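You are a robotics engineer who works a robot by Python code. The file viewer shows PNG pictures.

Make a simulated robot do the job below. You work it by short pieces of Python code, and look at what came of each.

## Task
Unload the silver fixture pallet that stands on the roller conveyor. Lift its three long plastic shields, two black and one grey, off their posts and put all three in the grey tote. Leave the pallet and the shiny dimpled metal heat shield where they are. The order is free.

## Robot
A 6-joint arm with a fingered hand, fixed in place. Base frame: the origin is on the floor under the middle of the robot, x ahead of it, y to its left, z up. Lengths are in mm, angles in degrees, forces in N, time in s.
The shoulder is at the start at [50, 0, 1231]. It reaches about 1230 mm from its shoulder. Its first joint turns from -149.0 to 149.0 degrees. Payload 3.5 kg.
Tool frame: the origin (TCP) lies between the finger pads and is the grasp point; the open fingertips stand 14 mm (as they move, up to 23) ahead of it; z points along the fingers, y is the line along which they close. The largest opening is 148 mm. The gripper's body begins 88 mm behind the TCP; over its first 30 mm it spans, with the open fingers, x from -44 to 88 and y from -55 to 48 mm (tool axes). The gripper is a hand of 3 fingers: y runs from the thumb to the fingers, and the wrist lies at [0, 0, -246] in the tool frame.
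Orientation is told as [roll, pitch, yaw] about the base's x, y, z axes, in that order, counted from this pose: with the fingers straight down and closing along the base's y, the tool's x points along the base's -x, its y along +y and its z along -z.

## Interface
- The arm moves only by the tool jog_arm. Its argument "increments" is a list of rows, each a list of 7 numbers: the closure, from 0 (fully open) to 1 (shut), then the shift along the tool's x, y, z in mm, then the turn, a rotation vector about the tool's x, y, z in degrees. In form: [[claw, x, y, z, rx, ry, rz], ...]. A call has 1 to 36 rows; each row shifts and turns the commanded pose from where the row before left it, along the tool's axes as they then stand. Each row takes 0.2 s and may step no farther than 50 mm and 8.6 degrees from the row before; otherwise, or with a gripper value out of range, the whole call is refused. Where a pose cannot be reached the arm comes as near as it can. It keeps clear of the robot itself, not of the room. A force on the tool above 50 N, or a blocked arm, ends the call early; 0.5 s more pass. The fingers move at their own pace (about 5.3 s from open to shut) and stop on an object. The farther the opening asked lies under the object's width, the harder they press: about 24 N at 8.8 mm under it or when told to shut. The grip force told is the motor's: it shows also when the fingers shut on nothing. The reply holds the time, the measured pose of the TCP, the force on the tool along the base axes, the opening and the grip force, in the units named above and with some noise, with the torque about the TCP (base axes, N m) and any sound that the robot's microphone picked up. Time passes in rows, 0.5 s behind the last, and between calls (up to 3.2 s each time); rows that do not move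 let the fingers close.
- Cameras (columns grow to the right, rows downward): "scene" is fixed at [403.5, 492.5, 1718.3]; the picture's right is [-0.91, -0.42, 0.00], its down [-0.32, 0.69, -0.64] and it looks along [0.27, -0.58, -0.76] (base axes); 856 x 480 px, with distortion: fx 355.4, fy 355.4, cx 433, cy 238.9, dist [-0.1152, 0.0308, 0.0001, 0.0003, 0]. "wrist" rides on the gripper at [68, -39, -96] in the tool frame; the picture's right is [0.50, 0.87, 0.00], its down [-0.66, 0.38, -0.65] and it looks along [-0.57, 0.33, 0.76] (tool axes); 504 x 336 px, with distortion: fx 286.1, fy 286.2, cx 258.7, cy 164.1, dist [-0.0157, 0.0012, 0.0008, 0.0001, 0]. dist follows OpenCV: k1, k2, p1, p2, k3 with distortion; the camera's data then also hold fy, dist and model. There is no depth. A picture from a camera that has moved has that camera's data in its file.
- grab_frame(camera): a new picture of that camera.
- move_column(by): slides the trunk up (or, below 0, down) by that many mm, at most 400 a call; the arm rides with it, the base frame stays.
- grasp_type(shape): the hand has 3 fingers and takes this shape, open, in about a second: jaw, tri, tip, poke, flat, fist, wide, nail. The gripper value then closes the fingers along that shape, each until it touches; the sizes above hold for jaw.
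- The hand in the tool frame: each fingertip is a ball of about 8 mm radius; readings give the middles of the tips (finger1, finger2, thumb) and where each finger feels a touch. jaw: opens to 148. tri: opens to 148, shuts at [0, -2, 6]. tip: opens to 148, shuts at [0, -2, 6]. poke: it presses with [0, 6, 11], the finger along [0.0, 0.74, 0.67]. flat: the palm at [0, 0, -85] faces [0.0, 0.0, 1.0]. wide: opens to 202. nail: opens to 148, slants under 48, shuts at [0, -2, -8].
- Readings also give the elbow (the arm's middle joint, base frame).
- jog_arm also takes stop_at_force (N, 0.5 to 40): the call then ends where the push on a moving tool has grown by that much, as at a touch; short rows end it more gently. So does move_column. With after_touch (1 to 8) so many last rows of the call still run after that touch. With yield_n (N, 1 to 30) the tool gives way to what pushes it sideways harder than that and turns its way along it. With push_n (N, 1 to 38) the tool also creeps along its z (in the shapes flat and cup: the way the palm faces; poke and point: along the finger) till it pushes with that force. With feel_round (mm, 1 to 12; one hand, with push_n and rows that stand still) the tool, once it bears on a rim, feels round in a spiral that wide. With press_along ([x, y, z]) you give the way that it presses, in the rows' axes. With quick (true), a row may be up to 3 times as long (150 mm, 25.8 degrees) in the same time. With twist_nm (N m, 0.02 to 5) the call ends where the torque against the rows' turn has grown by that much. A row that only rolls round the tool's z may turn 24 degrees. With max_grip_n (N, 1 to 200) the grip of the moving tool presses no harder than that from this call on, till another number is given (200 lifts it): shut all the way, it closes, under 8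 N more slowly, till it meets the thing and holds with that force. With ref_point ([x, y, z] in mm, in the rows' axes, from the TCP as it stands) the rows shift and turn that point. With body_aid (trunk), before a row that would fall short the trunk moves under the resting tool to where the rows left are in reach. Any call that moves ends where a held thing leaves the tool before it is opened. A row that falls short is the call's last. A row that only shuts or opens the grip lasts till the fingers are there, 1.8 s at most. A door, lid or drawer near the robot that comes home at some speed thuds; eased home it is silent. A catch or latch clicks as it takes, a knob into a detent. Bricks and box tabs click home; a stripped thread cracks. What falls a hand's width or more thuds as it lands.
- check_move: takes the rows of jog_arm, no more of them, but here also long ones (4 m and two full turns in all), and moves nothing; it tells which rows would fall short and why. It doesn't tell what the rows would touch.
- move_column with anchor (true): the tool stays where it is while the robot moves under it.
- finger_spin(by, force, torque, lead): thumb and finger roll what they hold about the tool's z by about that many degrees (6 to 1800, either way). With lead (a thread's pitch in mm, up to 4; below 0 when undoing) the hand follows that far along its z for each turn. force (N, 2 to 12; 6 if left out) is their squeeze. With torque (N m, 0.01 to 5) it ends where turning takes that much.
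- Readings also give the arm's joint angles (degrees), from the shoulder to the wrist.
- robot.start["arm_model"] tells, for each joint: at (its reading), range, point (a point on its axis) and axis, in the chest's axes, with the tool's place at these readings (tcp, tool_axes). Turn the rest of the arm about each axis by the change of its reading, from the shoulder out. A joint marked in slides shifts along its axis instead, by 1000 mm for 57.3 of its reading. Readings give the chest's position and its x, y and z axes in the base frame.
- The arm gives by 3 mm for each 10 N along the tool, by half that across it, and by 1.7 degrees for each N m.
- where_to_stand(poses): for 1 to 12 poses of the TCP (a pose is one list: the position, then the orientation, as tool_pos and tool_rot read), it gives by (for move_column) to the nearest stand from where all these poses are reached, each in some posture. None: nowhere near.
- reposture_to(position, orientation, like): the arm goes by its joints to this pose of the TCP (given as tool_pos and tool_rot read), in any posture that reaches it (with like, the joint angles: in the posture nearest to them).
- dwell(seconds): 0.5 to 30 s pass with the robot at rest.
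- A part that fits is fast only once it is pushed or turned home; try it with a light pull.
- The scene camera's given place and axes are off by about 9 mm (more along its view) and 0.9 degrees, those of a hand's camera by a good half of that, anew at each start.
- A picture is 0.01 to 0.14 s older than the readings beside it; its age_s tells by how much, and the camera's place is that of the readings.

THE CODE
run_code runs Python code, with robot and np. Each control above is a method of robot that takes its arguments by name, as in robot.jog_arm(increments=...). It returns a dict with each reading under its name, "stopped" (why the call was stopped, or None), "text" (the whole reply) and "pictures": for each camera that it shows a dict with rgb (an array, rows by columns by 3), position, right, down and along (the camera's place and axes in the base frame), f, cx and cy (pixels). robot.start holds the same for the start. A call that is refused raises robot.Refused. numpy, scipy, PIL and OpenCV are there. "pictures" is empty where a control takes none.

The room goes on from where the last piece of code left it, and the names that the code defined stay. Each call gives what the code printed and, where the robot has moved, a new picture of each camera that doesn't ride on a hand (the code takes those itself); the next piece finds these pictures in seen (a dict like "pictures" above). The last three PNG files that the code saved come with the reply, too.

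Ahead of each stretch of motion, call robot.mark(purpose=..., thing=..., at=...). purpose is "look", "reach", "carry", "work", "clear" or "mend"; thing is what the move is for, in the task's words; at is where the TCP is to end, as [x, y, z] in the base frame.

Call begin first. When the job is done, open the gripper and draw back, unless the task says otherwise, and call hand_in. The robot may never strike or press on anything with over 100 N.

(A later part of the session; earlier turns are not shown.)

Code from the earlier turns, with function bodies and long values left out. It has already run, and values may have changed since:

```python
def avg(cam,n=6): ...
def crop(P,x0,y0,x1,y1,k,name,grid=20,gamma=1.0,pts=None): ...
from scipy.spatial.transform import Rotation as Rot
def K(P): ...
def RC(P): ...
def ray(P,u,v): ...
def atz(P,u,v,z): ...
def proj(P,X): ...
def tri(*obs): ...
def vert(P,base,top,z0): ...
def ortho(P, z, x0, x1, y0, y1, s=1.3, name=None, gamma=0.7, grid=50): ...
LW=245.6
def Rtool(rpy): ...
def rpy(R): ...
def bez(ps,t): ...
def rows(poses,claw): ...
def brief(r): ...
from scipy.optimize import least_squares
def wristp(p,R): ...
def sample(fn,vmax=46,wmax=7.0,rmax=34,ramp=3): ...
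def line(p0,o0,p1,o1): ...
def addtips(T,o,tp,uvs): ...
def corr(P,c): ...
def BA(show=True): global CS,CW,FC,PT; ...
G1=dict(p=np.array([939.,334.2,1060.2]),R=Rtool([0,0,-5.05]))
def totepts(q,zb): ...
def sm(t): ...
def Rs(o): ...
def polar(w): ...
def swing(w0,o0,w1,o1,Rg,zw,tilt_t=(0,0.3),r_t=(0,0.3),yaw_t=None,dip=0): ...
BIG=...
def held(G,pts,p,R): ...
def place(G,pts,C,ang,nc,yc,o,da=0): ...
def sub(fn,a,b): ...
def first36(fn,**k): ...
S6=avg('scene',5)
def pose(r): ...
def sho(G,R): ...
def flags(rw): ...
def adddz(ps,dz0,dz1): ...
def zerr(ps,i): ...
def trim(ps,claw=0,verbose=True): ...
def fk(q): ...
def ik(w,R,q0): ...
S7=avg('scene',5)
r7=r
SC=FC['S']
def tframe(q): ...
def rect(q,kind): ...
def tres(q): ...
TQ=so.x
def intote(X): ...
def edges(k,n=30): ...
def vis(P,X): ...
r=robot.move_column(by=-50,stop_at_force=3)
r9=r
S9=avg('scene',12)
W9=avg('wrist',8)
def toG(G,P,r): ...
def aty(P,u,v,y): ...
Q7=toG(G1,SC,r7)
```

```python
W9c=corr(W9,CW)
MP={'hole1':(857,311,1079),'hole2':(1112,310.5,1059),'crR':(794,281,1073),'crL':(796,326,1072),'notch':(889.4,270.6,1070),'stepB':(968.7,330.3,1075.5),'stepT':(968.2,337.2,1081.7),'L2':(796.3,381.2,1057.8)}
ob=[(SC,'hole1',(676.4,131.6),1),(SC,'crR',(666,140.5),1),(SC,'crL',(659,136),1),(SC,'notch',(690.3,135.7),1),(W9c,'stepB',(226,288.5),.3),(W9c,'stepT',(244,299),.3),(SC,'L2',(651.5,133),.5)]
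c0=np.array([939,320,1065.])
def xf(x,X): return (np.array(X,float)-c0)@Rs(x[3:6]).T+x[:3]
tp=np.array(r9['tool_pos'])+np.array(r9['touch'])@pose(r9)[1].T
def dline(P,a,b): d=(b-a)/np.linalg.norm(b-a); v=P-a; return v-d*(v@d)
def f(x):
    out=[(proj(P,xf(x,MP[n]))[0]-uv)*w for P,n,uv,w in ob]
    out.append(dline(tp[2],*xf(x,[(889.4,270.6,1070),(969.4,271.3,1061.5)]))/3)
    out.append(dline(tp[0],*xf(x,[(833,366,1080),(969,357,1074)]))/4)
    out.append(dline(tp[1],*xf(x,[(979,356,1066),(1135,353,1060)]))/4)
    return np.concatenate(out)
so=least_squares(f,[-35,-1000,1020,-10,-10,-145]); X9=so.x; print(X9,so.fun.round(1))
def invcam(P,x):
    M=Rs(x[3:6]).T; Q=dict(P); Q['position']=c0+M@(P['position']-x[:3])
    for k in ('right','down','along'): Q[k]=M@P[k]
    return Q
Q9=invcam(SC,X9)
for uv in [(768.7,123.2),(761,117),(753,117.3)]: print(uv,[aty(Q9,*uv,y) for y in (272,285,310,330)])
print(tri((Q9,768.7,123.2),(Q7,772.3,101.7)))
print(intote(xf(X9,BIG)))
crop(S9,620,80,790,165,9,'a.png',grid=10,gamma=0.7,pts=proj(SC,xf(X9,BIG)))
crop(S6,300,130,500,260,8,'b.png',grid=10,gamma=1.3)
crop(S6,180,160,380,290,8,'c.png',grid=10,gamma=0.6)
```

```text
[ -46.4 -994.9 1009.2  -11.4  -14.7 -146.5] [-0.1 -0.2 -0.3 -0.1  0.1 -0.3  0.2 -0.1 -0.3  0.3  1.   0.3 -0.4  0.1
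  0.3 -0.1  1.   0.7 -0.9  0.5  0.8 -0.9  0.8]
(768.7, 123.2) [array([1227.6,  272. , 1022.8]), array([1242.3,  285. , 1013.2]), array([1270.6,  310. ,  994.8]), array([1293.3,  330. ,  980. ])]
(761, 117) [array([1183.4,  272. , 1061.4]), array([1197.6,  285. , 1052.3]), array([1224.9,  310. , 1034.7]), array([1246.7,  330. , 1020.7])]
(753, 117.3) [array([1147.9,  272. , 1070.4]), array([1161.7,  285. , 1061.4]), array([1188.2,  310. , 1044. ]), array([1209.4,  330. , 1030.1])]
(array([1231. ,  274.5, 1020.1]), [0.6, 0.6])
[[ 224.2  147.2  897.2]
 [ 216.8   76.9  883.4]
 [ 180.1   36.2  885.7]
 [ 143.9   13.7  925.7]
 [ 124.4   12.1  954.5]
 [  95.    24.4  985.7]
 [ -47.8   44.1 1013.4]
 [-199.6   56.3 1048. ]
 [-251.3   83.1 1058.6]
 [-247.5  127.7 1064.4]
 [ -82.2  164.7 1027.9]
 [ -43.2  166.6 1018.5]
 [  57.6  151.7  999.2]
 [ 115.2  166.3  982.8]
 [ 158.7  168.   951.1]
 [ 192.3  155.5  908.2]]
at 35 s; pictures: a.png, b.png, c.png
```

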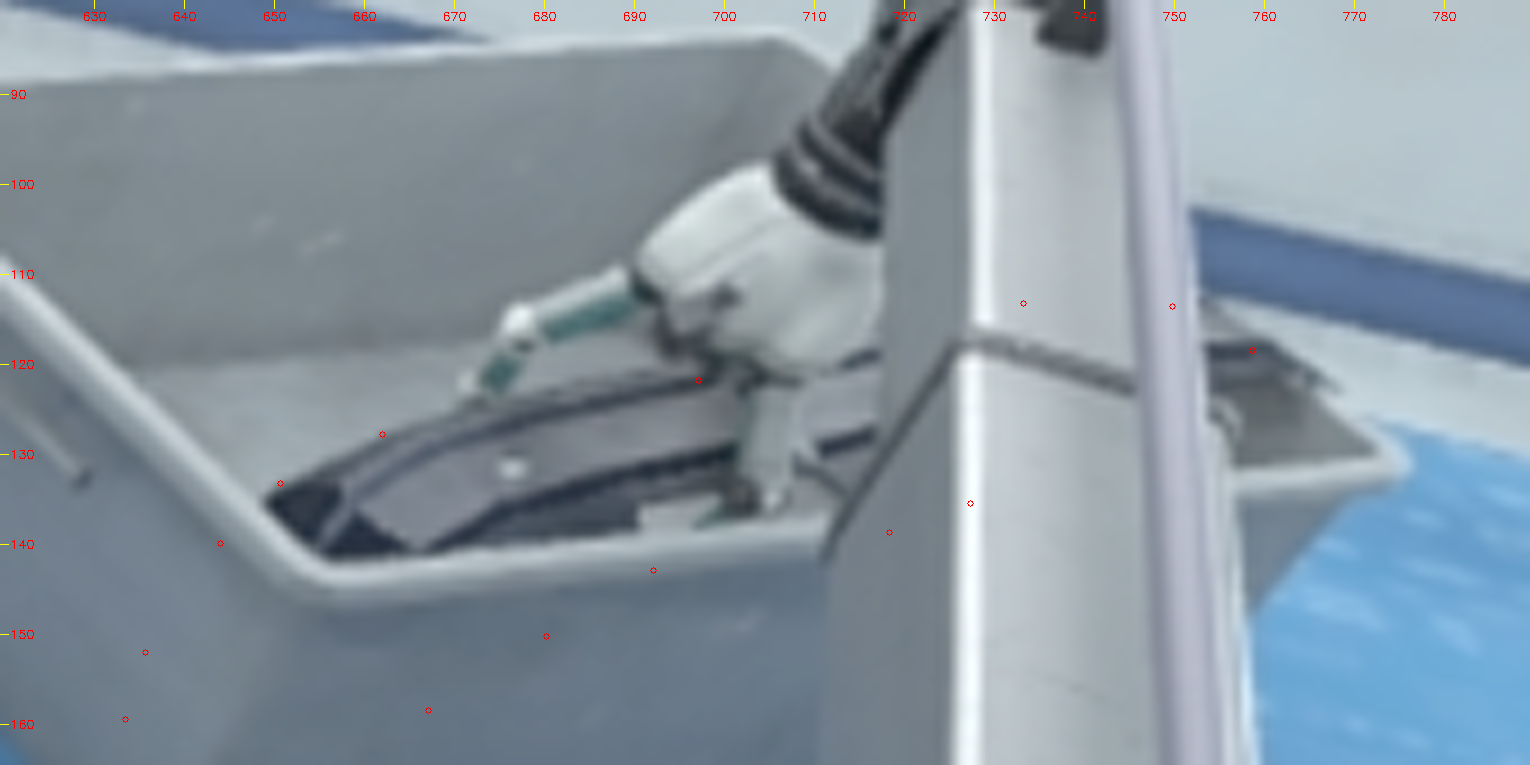

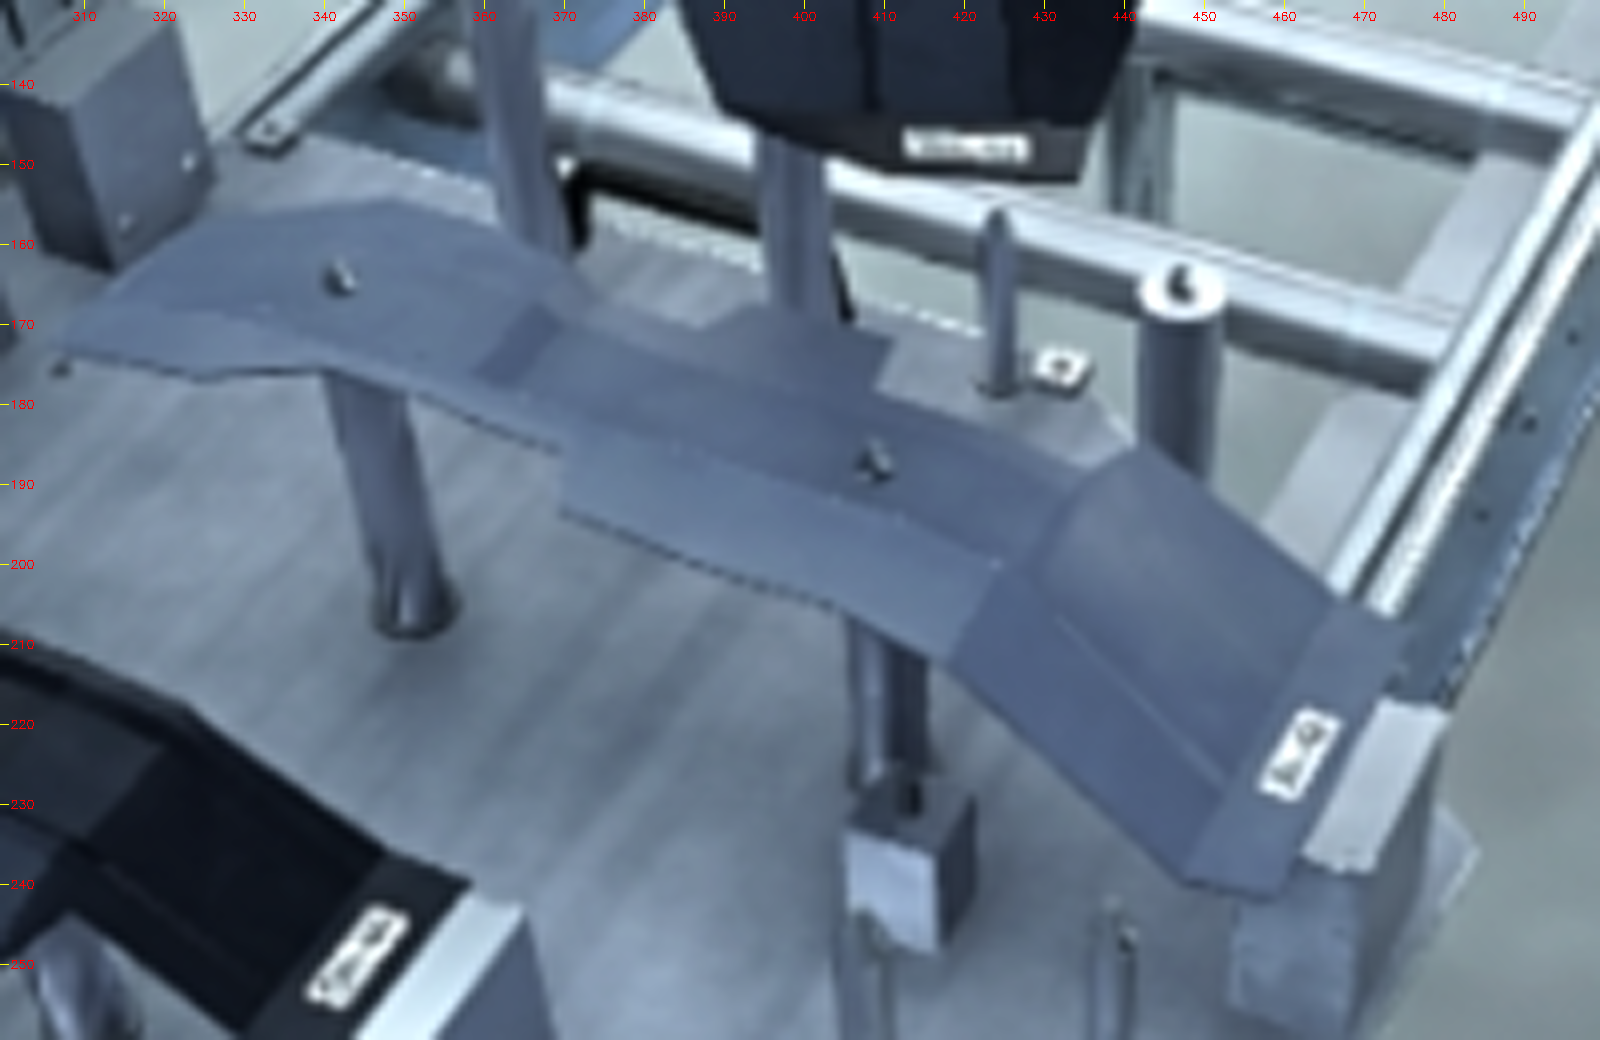

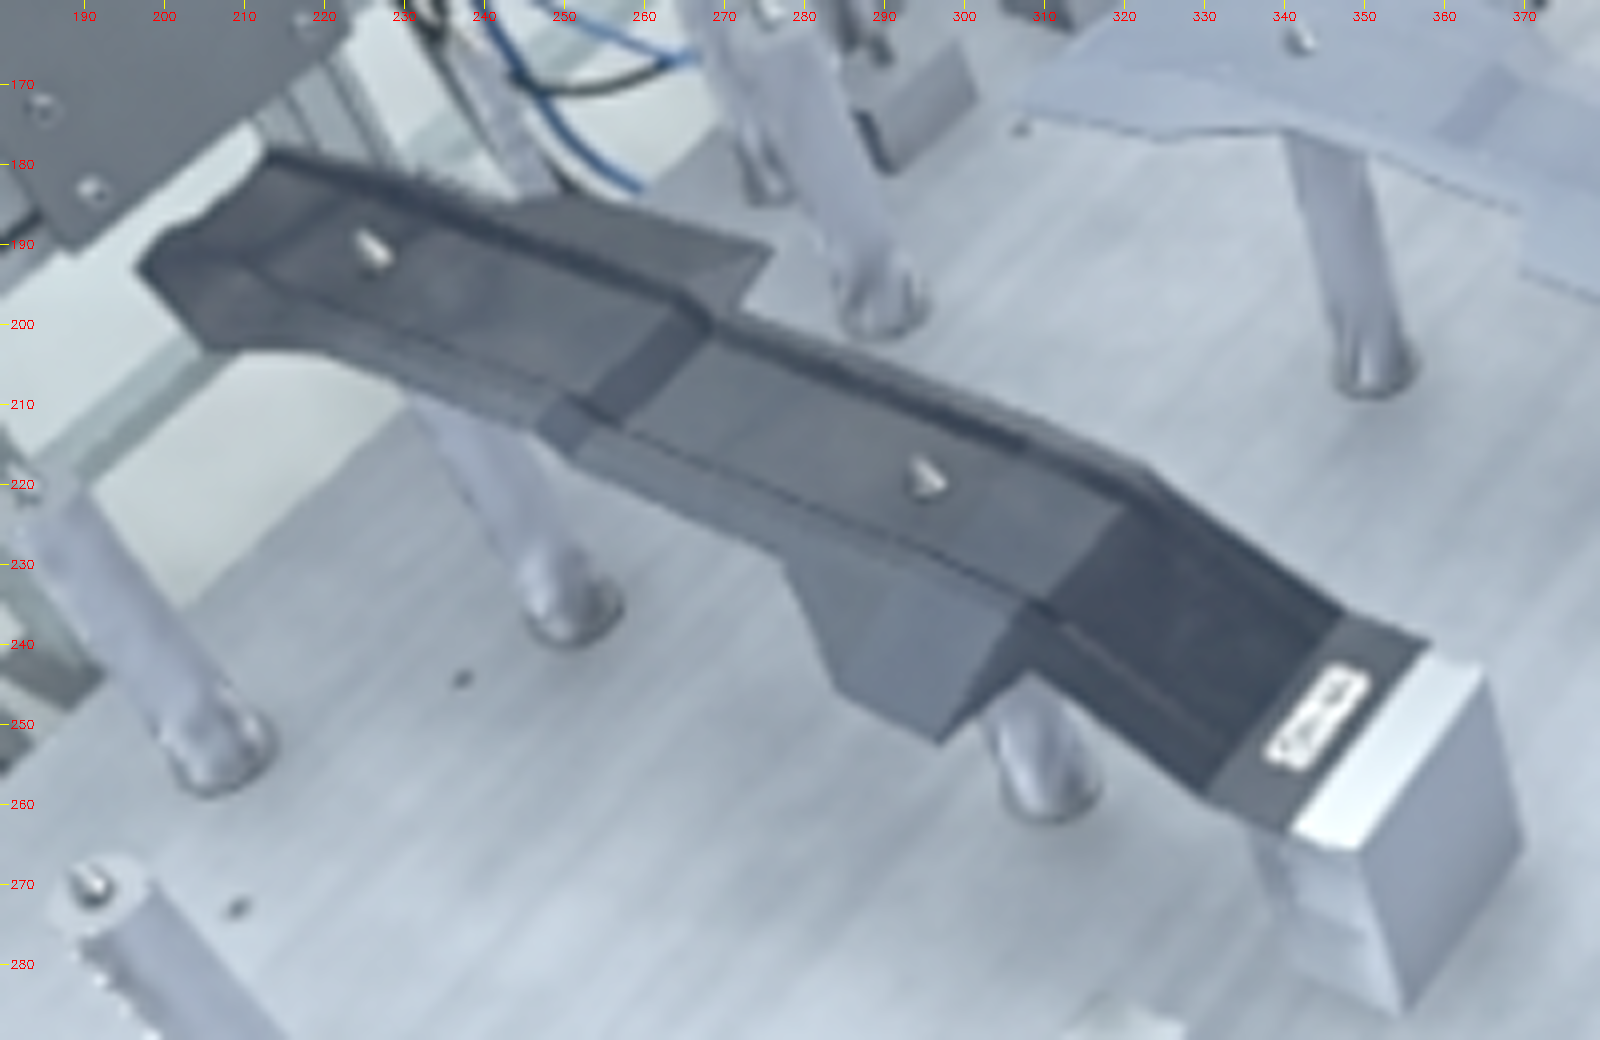

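```python
BIG=np.vstack([BIG,[[1236,276,1017],[1236,325,1019]]])
robot.mark(purpose='mend',thing='wide black plastic shield',at=[-28,-1006,1002])
r=robot.jog_arm(increments=[[0.22,0,0,0,0,0,0]]*2); brief(r)
if r['opening']<150:
    r=robot.jog_arm(increments=[[0.22,0,0,0,0,0,0]]*3); brief(r)
r=robot.move_column(by=24); brief(r); r10=r
W10=avg('wrist',5); S10=avg('scene',8)
crop(W10,0,0,504,336,3,'w.png',gamma=0.6)
crop(S10,620,80,790,165,9,'a.png',grid=10,gamma=0.7,pts=proj(SC,xf(X9,BIG)))
```

```text
{'stopped': None, 'time_s': 37.5, 'tool_pos': [-28.0, -1005.6, 977.6], 'tool_rot': [8.1, 5.6, -147.9], 'wrist_force': [-1.0, 0.1, 6.7], 'mean force': [-0.29, 0.04, 5.58], 'ft_torque': [0.05, 0.02, 0.08], 'opening': 164.5, 'gripper_force': 4.8, 'shape': 'wide', 'fingertips': [[68.6, 43.7, 4.8], [-88.2, 51.9, -5.5], [0.1, -77.5, 6.5]], 'touch': [[68.4, 36.1, -4.6], [-69.3, 32.2, -45.3], [-1.3, -54.2, -51.3]], 'joint angles': [96.7, 0.0, 15.9, 15.9, 9.3, -87.2, -38.5], "joints allow a turn about the tool's z of": [0.0, 0.0], 'trunk travel left (down, up)': [-735.0, 235.0], 'chest position': [-0.6, 1.7, 1220.3]}
{'stopped': 'the held thing left the tool; the commanded pose is now the measured one', 'time_s': 38.7, 'tool_pos': [-28.5, -1005.9, 1000.9], 'tool_rot': [8.2, 5.4, -148.2], 'wrist_force': [0.3, 0.1, 0.2], 'ft_torque': [0.01, -0.04, -0.01], 'opening': 153.1, 'gripper_force': 0.1, 'shape': 'wide', 'fingertips': [[74.6, 43.1, 2.5], [-76.5, 44.5, 2.5], [-0.3, -86.4, 3.8]], 'joint angles': [96.7, 0.0, 15.9, 15.9, 9.4, -87.0, -38.4], 'trunk travel left (down, up)': [-759.0, 211.0], 'chest position': [0.2, -0.2, 1243.8]}
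at 39 s; pictures: scene, w.png, a.png
```

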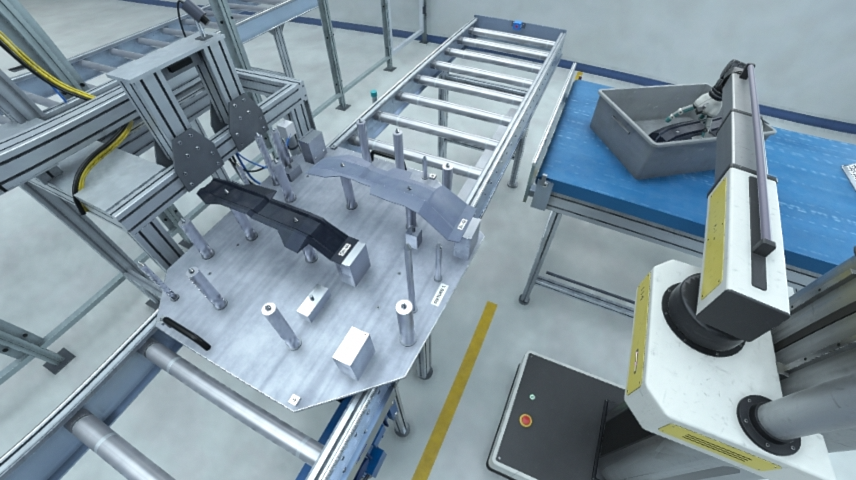

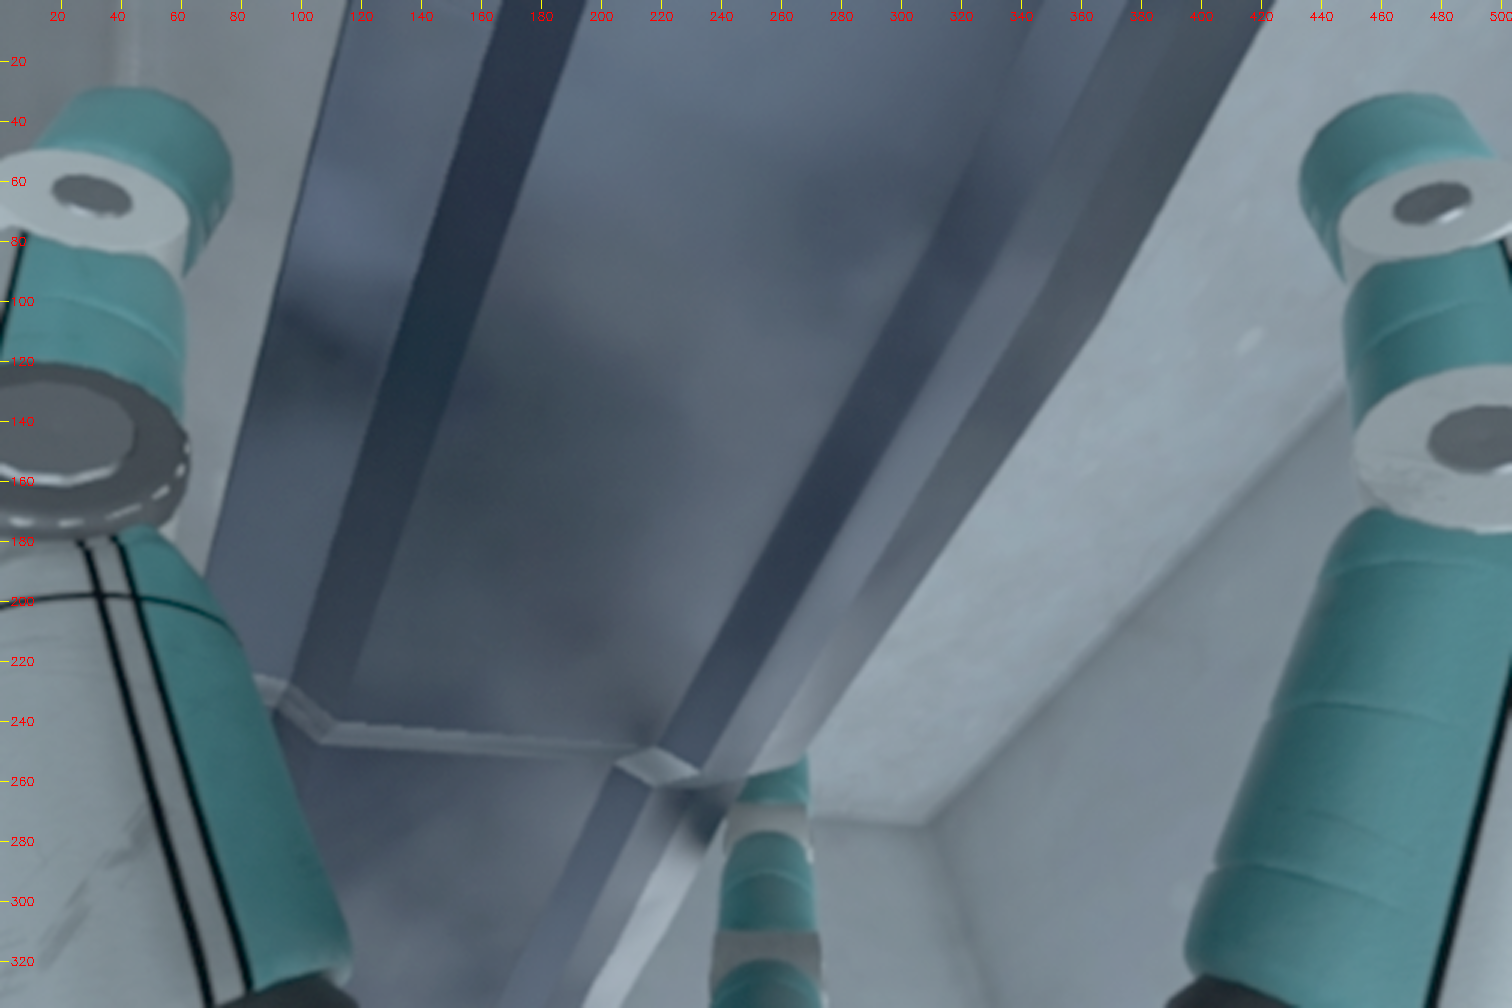

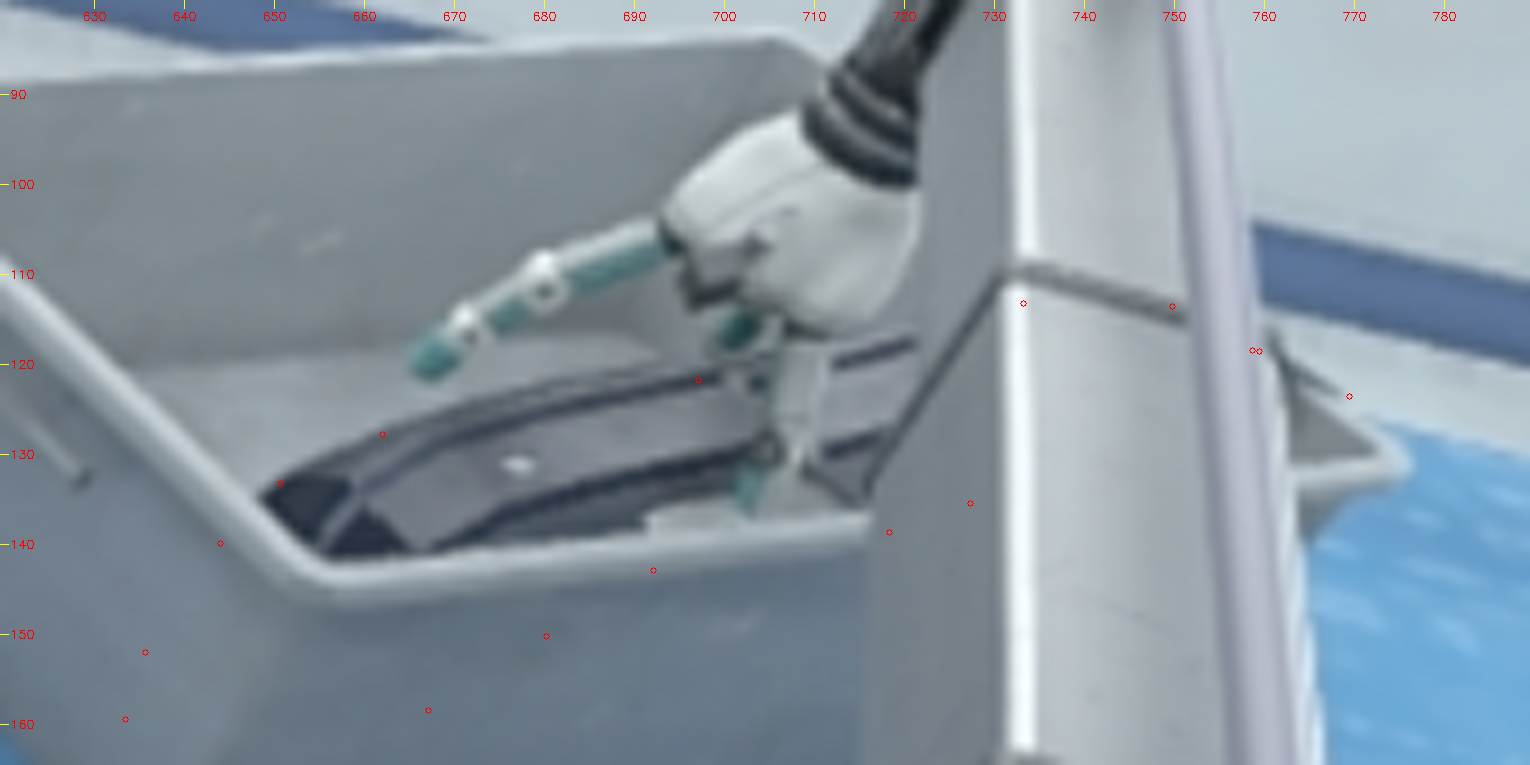

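```python
W10c=corr(W10,CW)
MP['stepR']=tuple(tri((FC['W2'],158.5,186.5),(FC['W3'],174,77))[0]); print(MP['stepR'])
ob=[(SC,'hole1',(677.2,131.0),1),(SC,'crL',(659.7,135.5),1),(SC,'notch',(691.3,136.3),1),(W10c,'stepB',(218,248.5),.4),(W10c,'stepT',(234,257),.4),(W10c,'stepR',(112,240),.4),(SC,'L2',(652,132),.5),(SC,'tip',(768.7,123.2),.5)]
MP['tip']=(1233,276,1019)
LE=[(W10c,[(889.4,270.6,1070),(969.4,271.3,1061.5)],[(115,0),(68,190)]),(W10c,[(833,366,1080),(969,357,1074)],[(424,0),(368,105),(272,245)])]
def lres(P,X,uvs):
    n=np.cross(X[0]-P['position'],X[1]-P['position']); n/=np.linalg.norm(n); return np.array([ray(P,*uv)[1]@n*P['f'] for uv in uvs])
f=lambda x:np.concatenate([(proj(P,xf(x,MP[n]))[0]-uv)*w for P,n,uv,w in ob]+[lres(P,xf(x,X),uvs)*.2 for P,X,uvs in LE])
so=least_squares(f,X9); X10=so.x; print(X10,so.fun.round(1)); print(intote(xf(X10,BIG))[[0,1,2,16,17]])
p10,R10=pose(r10); M=Rs(X10[3:]).T
print('hand in shield frame',c0+M@(p10-X10[:3]),rpy(M@R10))
def margins(h):
    t=intote(h); a=TQ[3]/2-TQ[6]; n=TQ[4]/2-TQ[6]-1
    return np.array([a-t[:,0].max(),t[:,0].min()+a,n-t[:,1].max(),t[:,1].min()+n])
def lay(G,pts,o,mn=None,nc=0,da=0):
    c,A,N=tframe(TQ); R=Rs([o[0],o[1],TQ[2]-180+o[2]])@G['R']; h=held(G,pts,np.zeros(3),R); aa=h@A; nn=h@N
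    p=c+A*(da-(aa.max()+aa.min())/2)+N*((nc-(nn.max()+nn.min())/2) if mn is None else TQ[4]/2-TQ[6]-1-mn-nn.max()); p[2]=885-h[:,2].min()
    return p,R,margins(h+p),polar(wristp(p,R))
for rel in (5,10):
  G=dict(p=np.array([934,334,1060.]),R=Rtool([rel,4,-5]))
  pg=xf(X10,G['p']); Rg=Rs(X10[3:])@G['R']; print('regrasp',pg,rpy(Rg),polar(wristp(pg,Rg)))
  for th in (-15,-20,-25,20):
    for roll in (0,6,12):
        p,R,m,pl=lay(G,BIG,[roll,1,th],mn=20); print(rel,th,roll,p,m,round(pl[0]))
```

```text
(np.float64(970.0), np.float64(288.0), np.float64(1073.5))
[ -49.4 -997.8 1011.6   -5.7  -15.3 -146.7] [ 0.2  0.2  0.4 -0.4 -0.  -0.2 -0.3 -0.1  0.8  0.5 -0.2 -0.4 -0.1 -0.3
  0.2 -0.2  0.   0.3  0.5 -1.2 -0.4]
[[ 216.9  140.4  890. ]
 [ 211.    68.9  883.1]
 [ 175.2   27.9  889.8]
 [-304.6  142.2 1048. ]
 [-308.1   93.4 1045.2]]
hand in shield frame [ 923.6  338.8 1059.9] [13.9 20.7  0.6]
regrasp [  -39.4 -1007.3  1004.2] [   0.7  -11.7 -152.2] (np.float64(982.4735299753296), np.float64(-92.72331044534178))
5 -15 0 [   -2.  -1018.1   941.8] [  1.1   1.1  20.  128.9] 1007
5 -15 6 [   -3.7 -1013.5   950.5] [  1.4   1.4  20.  131.4] 980
5 -15 12 [   -5.6 -1008.4   959. ] [  1.7   1.7  20.  133.5] 953
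5 -20 0 [    8.3 -1039.7   941.8] [ 5.1  5.1 20.  93. ] 1026
5 -20 6 [    7.  -1035.    950.5] [ 5.5  5.5 20.  93.6] 997
5 -20 12 [    5.6 -1029.7   959. ] [ 6.   6.  20.  93.5] 969
5 -25 0 [   17.8 -1060.5   941.8] [11.2 11.2 20.  56.5] 1044
5 -25 6 [   17.  -1055.6   950.5] [11.7 11.7 20.  55.5] 1014
5 -25 12 [   16.1 -1050.2   959. ] [12.3 12.3 20.  55.4] 985
5 20 0 [   33.3 -1026.8   941.8] [10.1 10.1 20.  96.2] 1031
5 20 6 [   28.  -1022.8   950.5] [ 9.9  9.9 20.  98.5] 1015
5 20 12 [   22.8 -1019.4   959. ] [  9.7   9.7  20.  100.2] 1000
regrasp [  -39.4 -1007.3  1004.2] [   5.7  -11.7 -152.2] (np.float64(964.2389973627498), np.float64(-93.38196264764197))
10 -15 0 [   -2.  -1018.1   941.8] [  1.1   1.1  20.  128.9] 987
10 -15 6 [   -3.7 -1013.5   950.5] [  1.4   1.4  20.  131.4] 960
10 -15 12 [   -5.6 -1008.4   959. ] [  1.7   1.7  20.  133.5] 934
10 -20 0 [    8.3 -1039.7   941.8] [ 5.1  5.1 20.  93. ] 1005
10 -20 6 [    7.  -1035.    950.5] [ 5.5  5.5 20.  93.6] 977
10 -20 12 [    5.6 -1029.7   959. ] [ 6.   6.  20.  93.5] 949
10 -25 0 [   17.8 -1060.5   941.8] [11.2 11.2 20.  56.5] 1023
10 -25 6 [   17.  -1055.6   950.5] [11.7 11.7 20.  55.5] 994
10 -25 12 [   16.1 -1050.2   959. ] [12.3 12.3 20.  55.4] 965
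10 20 0 [   33.3 -1026.8   941.8] [10.1 10.1 20.  96.2] 1019
10 20 6 [   28.  -1022.8   950.5] [ 9.9  9.9 20.  98.5] 1003
10 20 12 [   22.8 -1019.4   959. ] [  9.7   9.7  20.  100.2] 989
at 39 s; pictures: none, as the robot has not moved
```

```python
G=dict(p=np.array([931,335.5,1057.5]),R=Rtool([8,6,-3.5]))
pg=xf(X10,G['p']); Rg=Rs(X10[3:])@G['R']; zw=wristp(p10,R10)[2]
print(pg,zw+Rg[2,2]*LW,polar(wristp(pg,Rg)))
for th in (-27,-28,-29):
    for roll in (10,12,14):
        p,R,m,pl=lay(G,BIG,[roll,1,th],mn=18); print(th,roll,p,m,round(pl[0]))
from scipy.spatial.transform import Slerp
def between(p0,Ra,p1,Rb,zw):
    sl=Slerp([0,1],Rot.from_matrix([Ra,Rb]))
    def fn(t):
        R=sl(np.clip(t,0,1)).as_matrix(); p=p0+(p1-p0)*t; return np.r_[p[:2],zw+R[2,2]*LW],R
    return fn
ps=sample(between(p10,R10,pg,Rg,zw),vmax=8,wmax=4,ramp=1.5); print(len(ps),[round(polar(wristp(*q))[0]) for q in ps],zerr(ps,0),flags(rows(ps,0.22)))
```

```text
[  -36.8 -1007.2  1000.8] 1001.1607144045906 (np.float64(976.495544340291), np.float64(-93.40951763972106))
-27 10 [   22.4 -1059.7   954.1] [15.1 15.1 18.  42.7] 991
-27 12 [   22.1 -1057.9   956.9] [15.4 15.4 18.  42.8] 981
-27 14 [   21.9 -1056.    959.6] [15.7 15.7 18.  42.9] 971
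-28 10 [   24.3 -1063.7   954.1] [16.8 16.8 18.  35.5] 994
-28 12 [   24.  -1061.9   956.9] [17.  17.  18.  35.6] 984
-28 14 [   23.8 -1060.    959.6] [17.3 17.3 18.  35.8] 974
-29 10 [   26.1 -1067.6   954.1] [18.5 18.5 18.  28.5] 997
-29 12 [   25.9 -1065.8   956.9] [18.8 18.8 18.  28.5] 987
-29 14 [   25.7 -1063.9   959.6] [19.1 19.1 18.  28.7] 977
7 [995, 993, 989, 985, 981, 978, 976] 0.375 ok
at 39 s; pictures: scene
```

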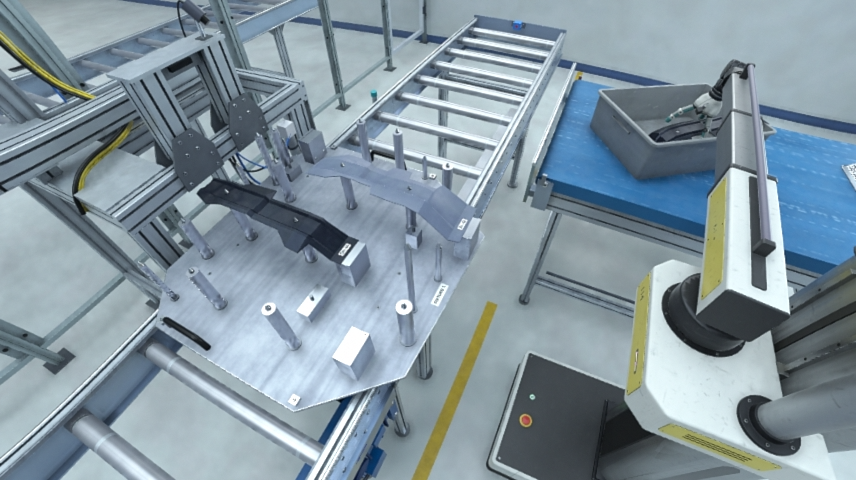

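```python
robot.mark(purpose='mend',thing='wide black plastic shield',at=[float(v) for v in pg])
rw=rows(ps,lambda i,n:0.22 if i<n-2 else 1)+[[1,0,0,0,0,0,0]]*10
r=robot.jog_arm(increments=rw,max_grip_n=22); brief(r)
if r['gripper_force']<12 and not r['stopped']:
    r=robot.jog_arm(increments=[[1,0,0,0,0,0,0]]*4); brief(r)
r11=r; W11=avg('wrist',5); S11=avg('scene',8)
crop(W11,0,0,504,336,3,'w.png',gamma=0.6)
crop(S11,620,80,790,165,9,'a.png',grid=10,gamma=0.7,pts=proj(SC,xf(X10,BIG)))
```

```text
{'stopped': None, 'time_s': 42.4, 'tool_pos': [-37.4, -1008.5, 1001.3], 'tool_rot': [3.5, -9.5, -150.9], 'wrist_force': [-0.2, -0.4, -0.1], 'mean force': [-0.06, -0.22, 0.15], 'ft_torque': [-0.01, 0.02, 0.06], 'opening': 112.5, 'gripper_force': 0.1, 'shape': 'wide', 'fingertips': [[58.0, 32.9, 6.2], [-47.1, 29.8, 5.9], [-0.1, -73.1, 5.8]], 'touch': [None, [-52.7, 26.1, -9.1], [0.2, -64.6, -17.1]], 'joint angles': [93.5, 0.0, 15.4, 15.4, -6.1, -81.9, -32.5], "joints allow a turn about the tool's z of": [200.0, -140.0], 'trunk travel left (down, up)': [-759.0, 211.0], 'chest position': [0.1, -0.3, 1243.4]}
{'stopped': None, 'time_s': 43.2, 'tool_pos': [-37.3, -1008.5, 1001.3], 'tool_rot': [3.5, -9.5, -150.8], 'wrist_force': [-0.7, -1.1, -0.4], 'mean force': [-0.24, -0.84, -0.03], 'ft_torque': [0.0, -0.02, 0.07], 'opening': 110.7, 'gripper_force': 0.0, 'shape': 'wide', 'fingertips': [[58.0, 32.9, 6.2], [-44.7, 28.6, 4.1], [-0.2, -74.8, 4.6]], 'touch': [None, [-51.1, 26.1, -8.2], [-0.4, -64.1, -18.1]], 'joint angles': [93.5, 0.0, 15.4, 15.4, -6.1, -81.9, -32.5], "joints allow a turn about the tool's z of": [200.0, -140.0], 'trunk travel left (down, up)': [-759.0, 211.0], 'chest position': [0.1, -0.3, 1243.4]}
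at 43 s; pictures: scene, w.png, a.png
```

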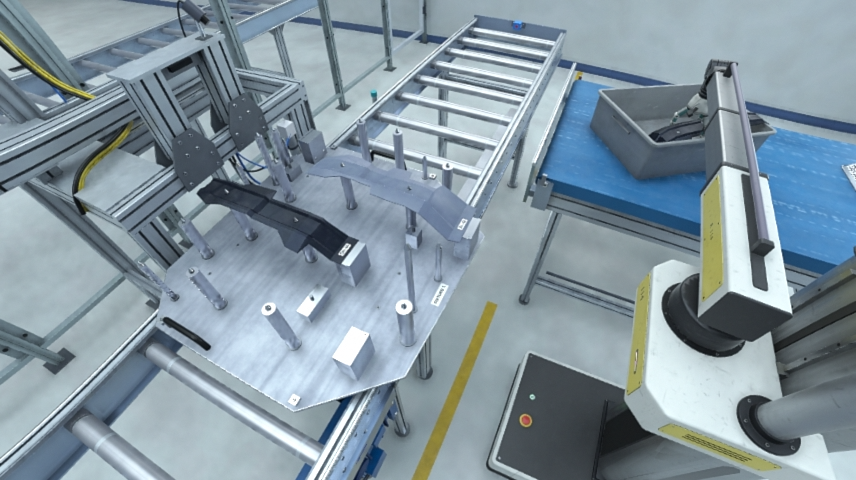

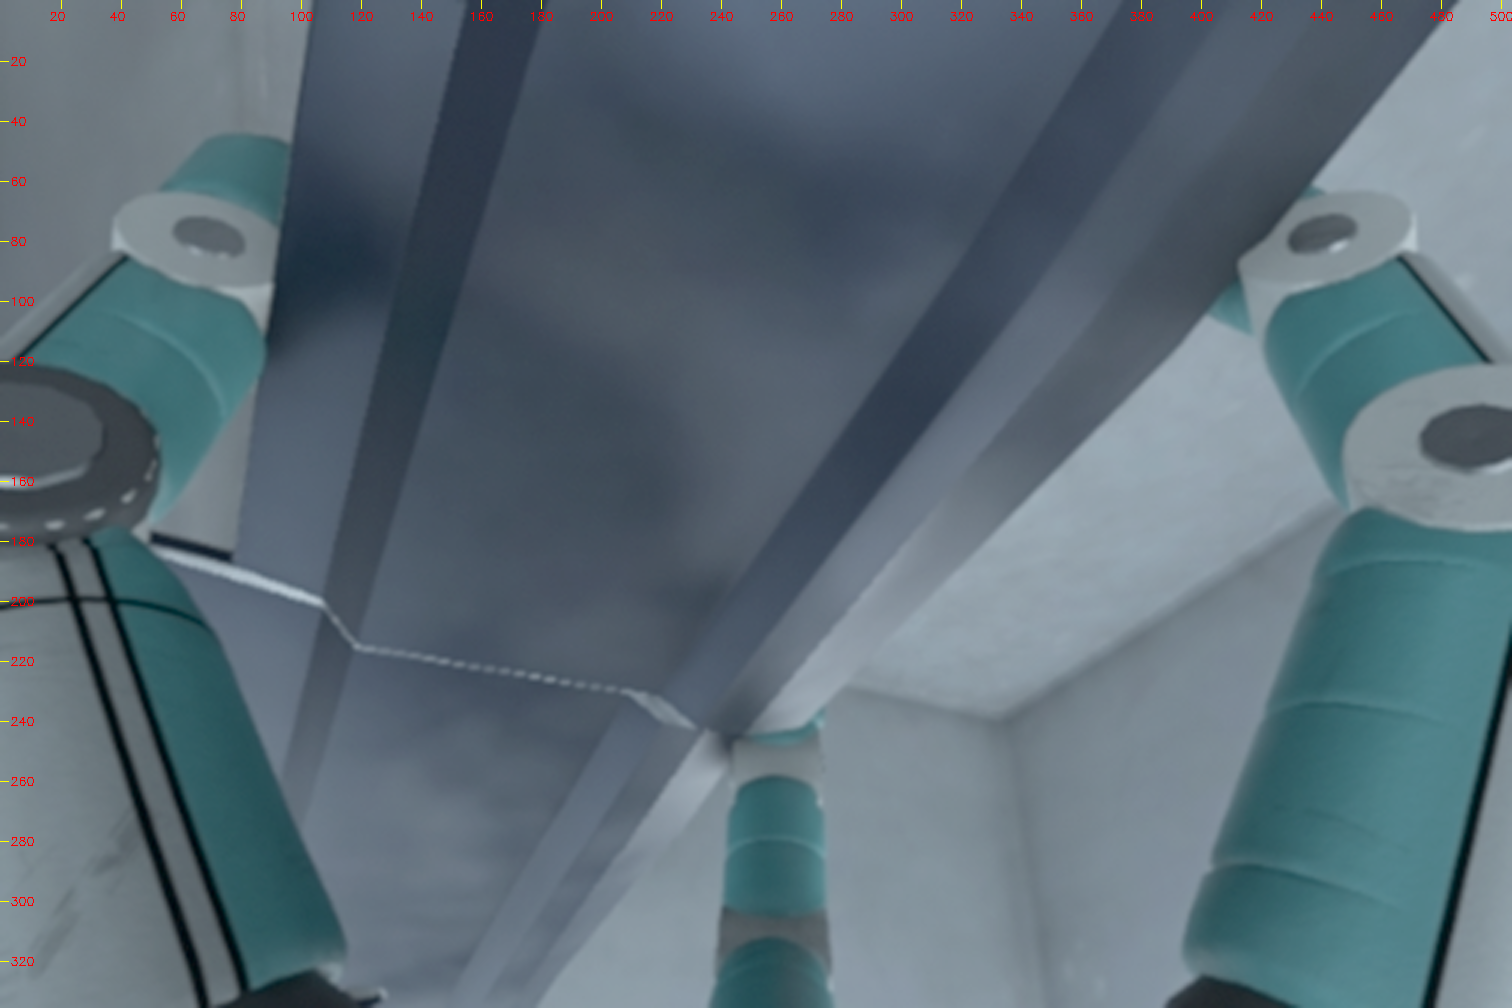

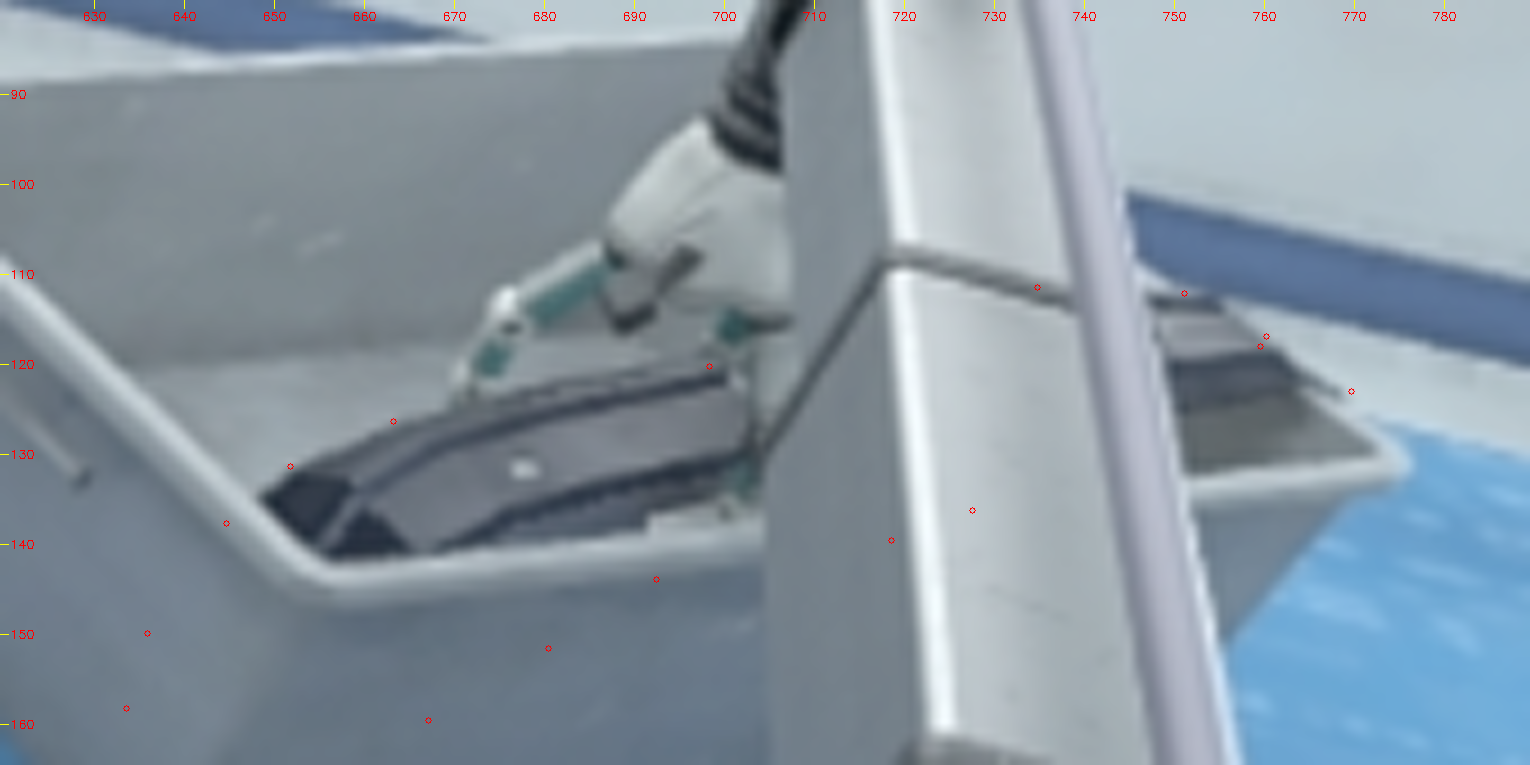

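```python
r=robot.jog_arm(increments=[[1,0,0,0,0,0,0]]*7); print(r['text'])
r11=r; W11=avg('wrist',5)
crop(W11,0,0,504,336,3,'w.png',gamma=0.6)
```

```text
time_s: 45.1
tool_pos: [-37.3, -1008.5, 1001.2]
tool_rot: [3.6, -9.5, -151.0]
wrist_force: [0.9, -0.5, -0.4]
mean force: [-0.36, -0.43, 0.11]
ft_torque: [-0.08, 0.0, -0.01]
opening: 87.3
gripper_force: 21.9
shape: wide
fingertips: [[38.2, 32.0, 5.4], [-24.2, 24.6, 3.4], [0.0, -69.0, 5.0]]
touch: [[47.0, 29.9, -7.9], [-39.6, 25.9, -14.4], [0.1, -64.0, -19.3]]
joint angles: [93.5, 0.0, 15.4, 15.4, -6.1, -81.8, -32.3]
elbow: [-2.8, -873.3, 1241.0]
joints allow a turn about the tool's z of: [200.0, -140.0]
trunk travel left (down, up): [-759.0, 211.0]
chest position: [0.1, -0.4, 1243.4]
chest axes: [[1.0, 0.0, 0.0], [0.0, 1.0, 0.0004], [0.0, -0.0004, 1.0]]
at 45 s; pictures: scene, w.png
```

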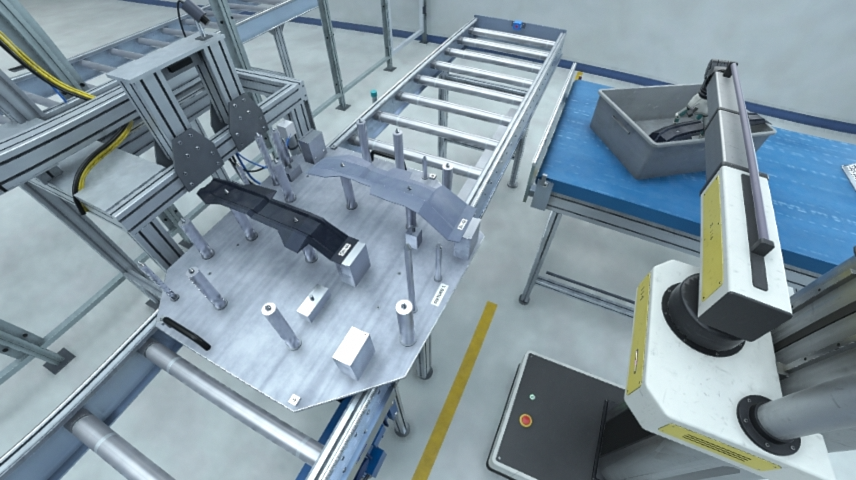

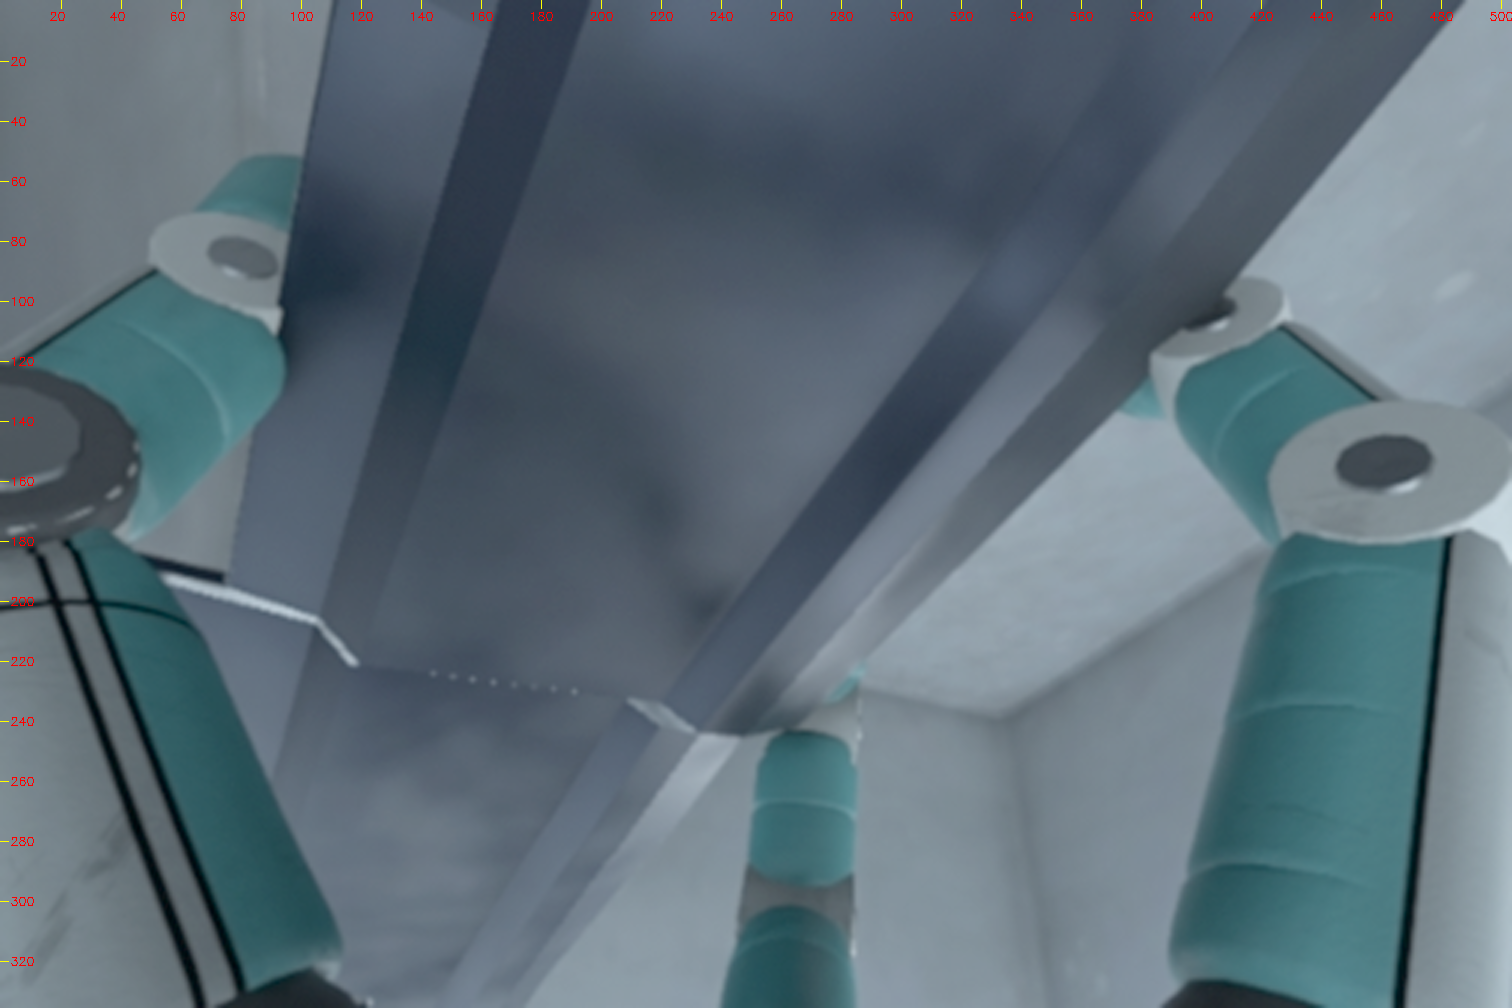

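```python
robot.mark(purpose='mend',thing='wide black plastic shield',at=[24,-1062,957])
r=robot.move_column(by=18); brief(r)
r12=r; W12=avg('wrist',5); S12=avg('scene',8)
p11,R11=pose(r11); M=Rs(X10[3:]).T; G2=dict(p=c0+M@(p11-X10[:3]),R=M@R11)
mp=np.array([MP[k] for k in MP])
crop(W12,0,0,504,336,3,'w.png',gamma=0.6,pts=vis(corr(W12,CW),held(G2,mp,*pose(r))))
crop(S12,620,80,790,165,9,'a.png',grid=10,gamma=0.7,pts=proj(SC,held(G2,mp,*pose(r))))
```

```text
{'stopped': None, 'time_s': 46.0, 'tool_pos': [-35.5, -1008.9, 1019.6], 'tool_rot': [3.6, -9.6, -151.2], 'wrist_force': [-0.4, -0.4, -2.7], 'ft_torque': [-0.09, 0.02, -0.13], 'opening': 69.1, 'gripper_force': 22.1, 'shape': 'wide', 'fingertips': [[34.9, 23.5, 5.1], [-24.5, 19.0, 4.0], [0.3, -46.1, 2.1]], 'touch': [[44.5, 24.5, -8.6], [-36.6, 20.9, -10.2], [-0.1, -60.4, -50.5]], 'joint angles': [93.4, 0.0, 15.4, 15.4, -6.1, -81.8, -32.1], 'trunk travel left (down, up)': [-777.0, 193.0], 'chest position': [-0.4, -0.3, 1262.3]}
at 46 s; pictures: scene, w.png, a.png
```

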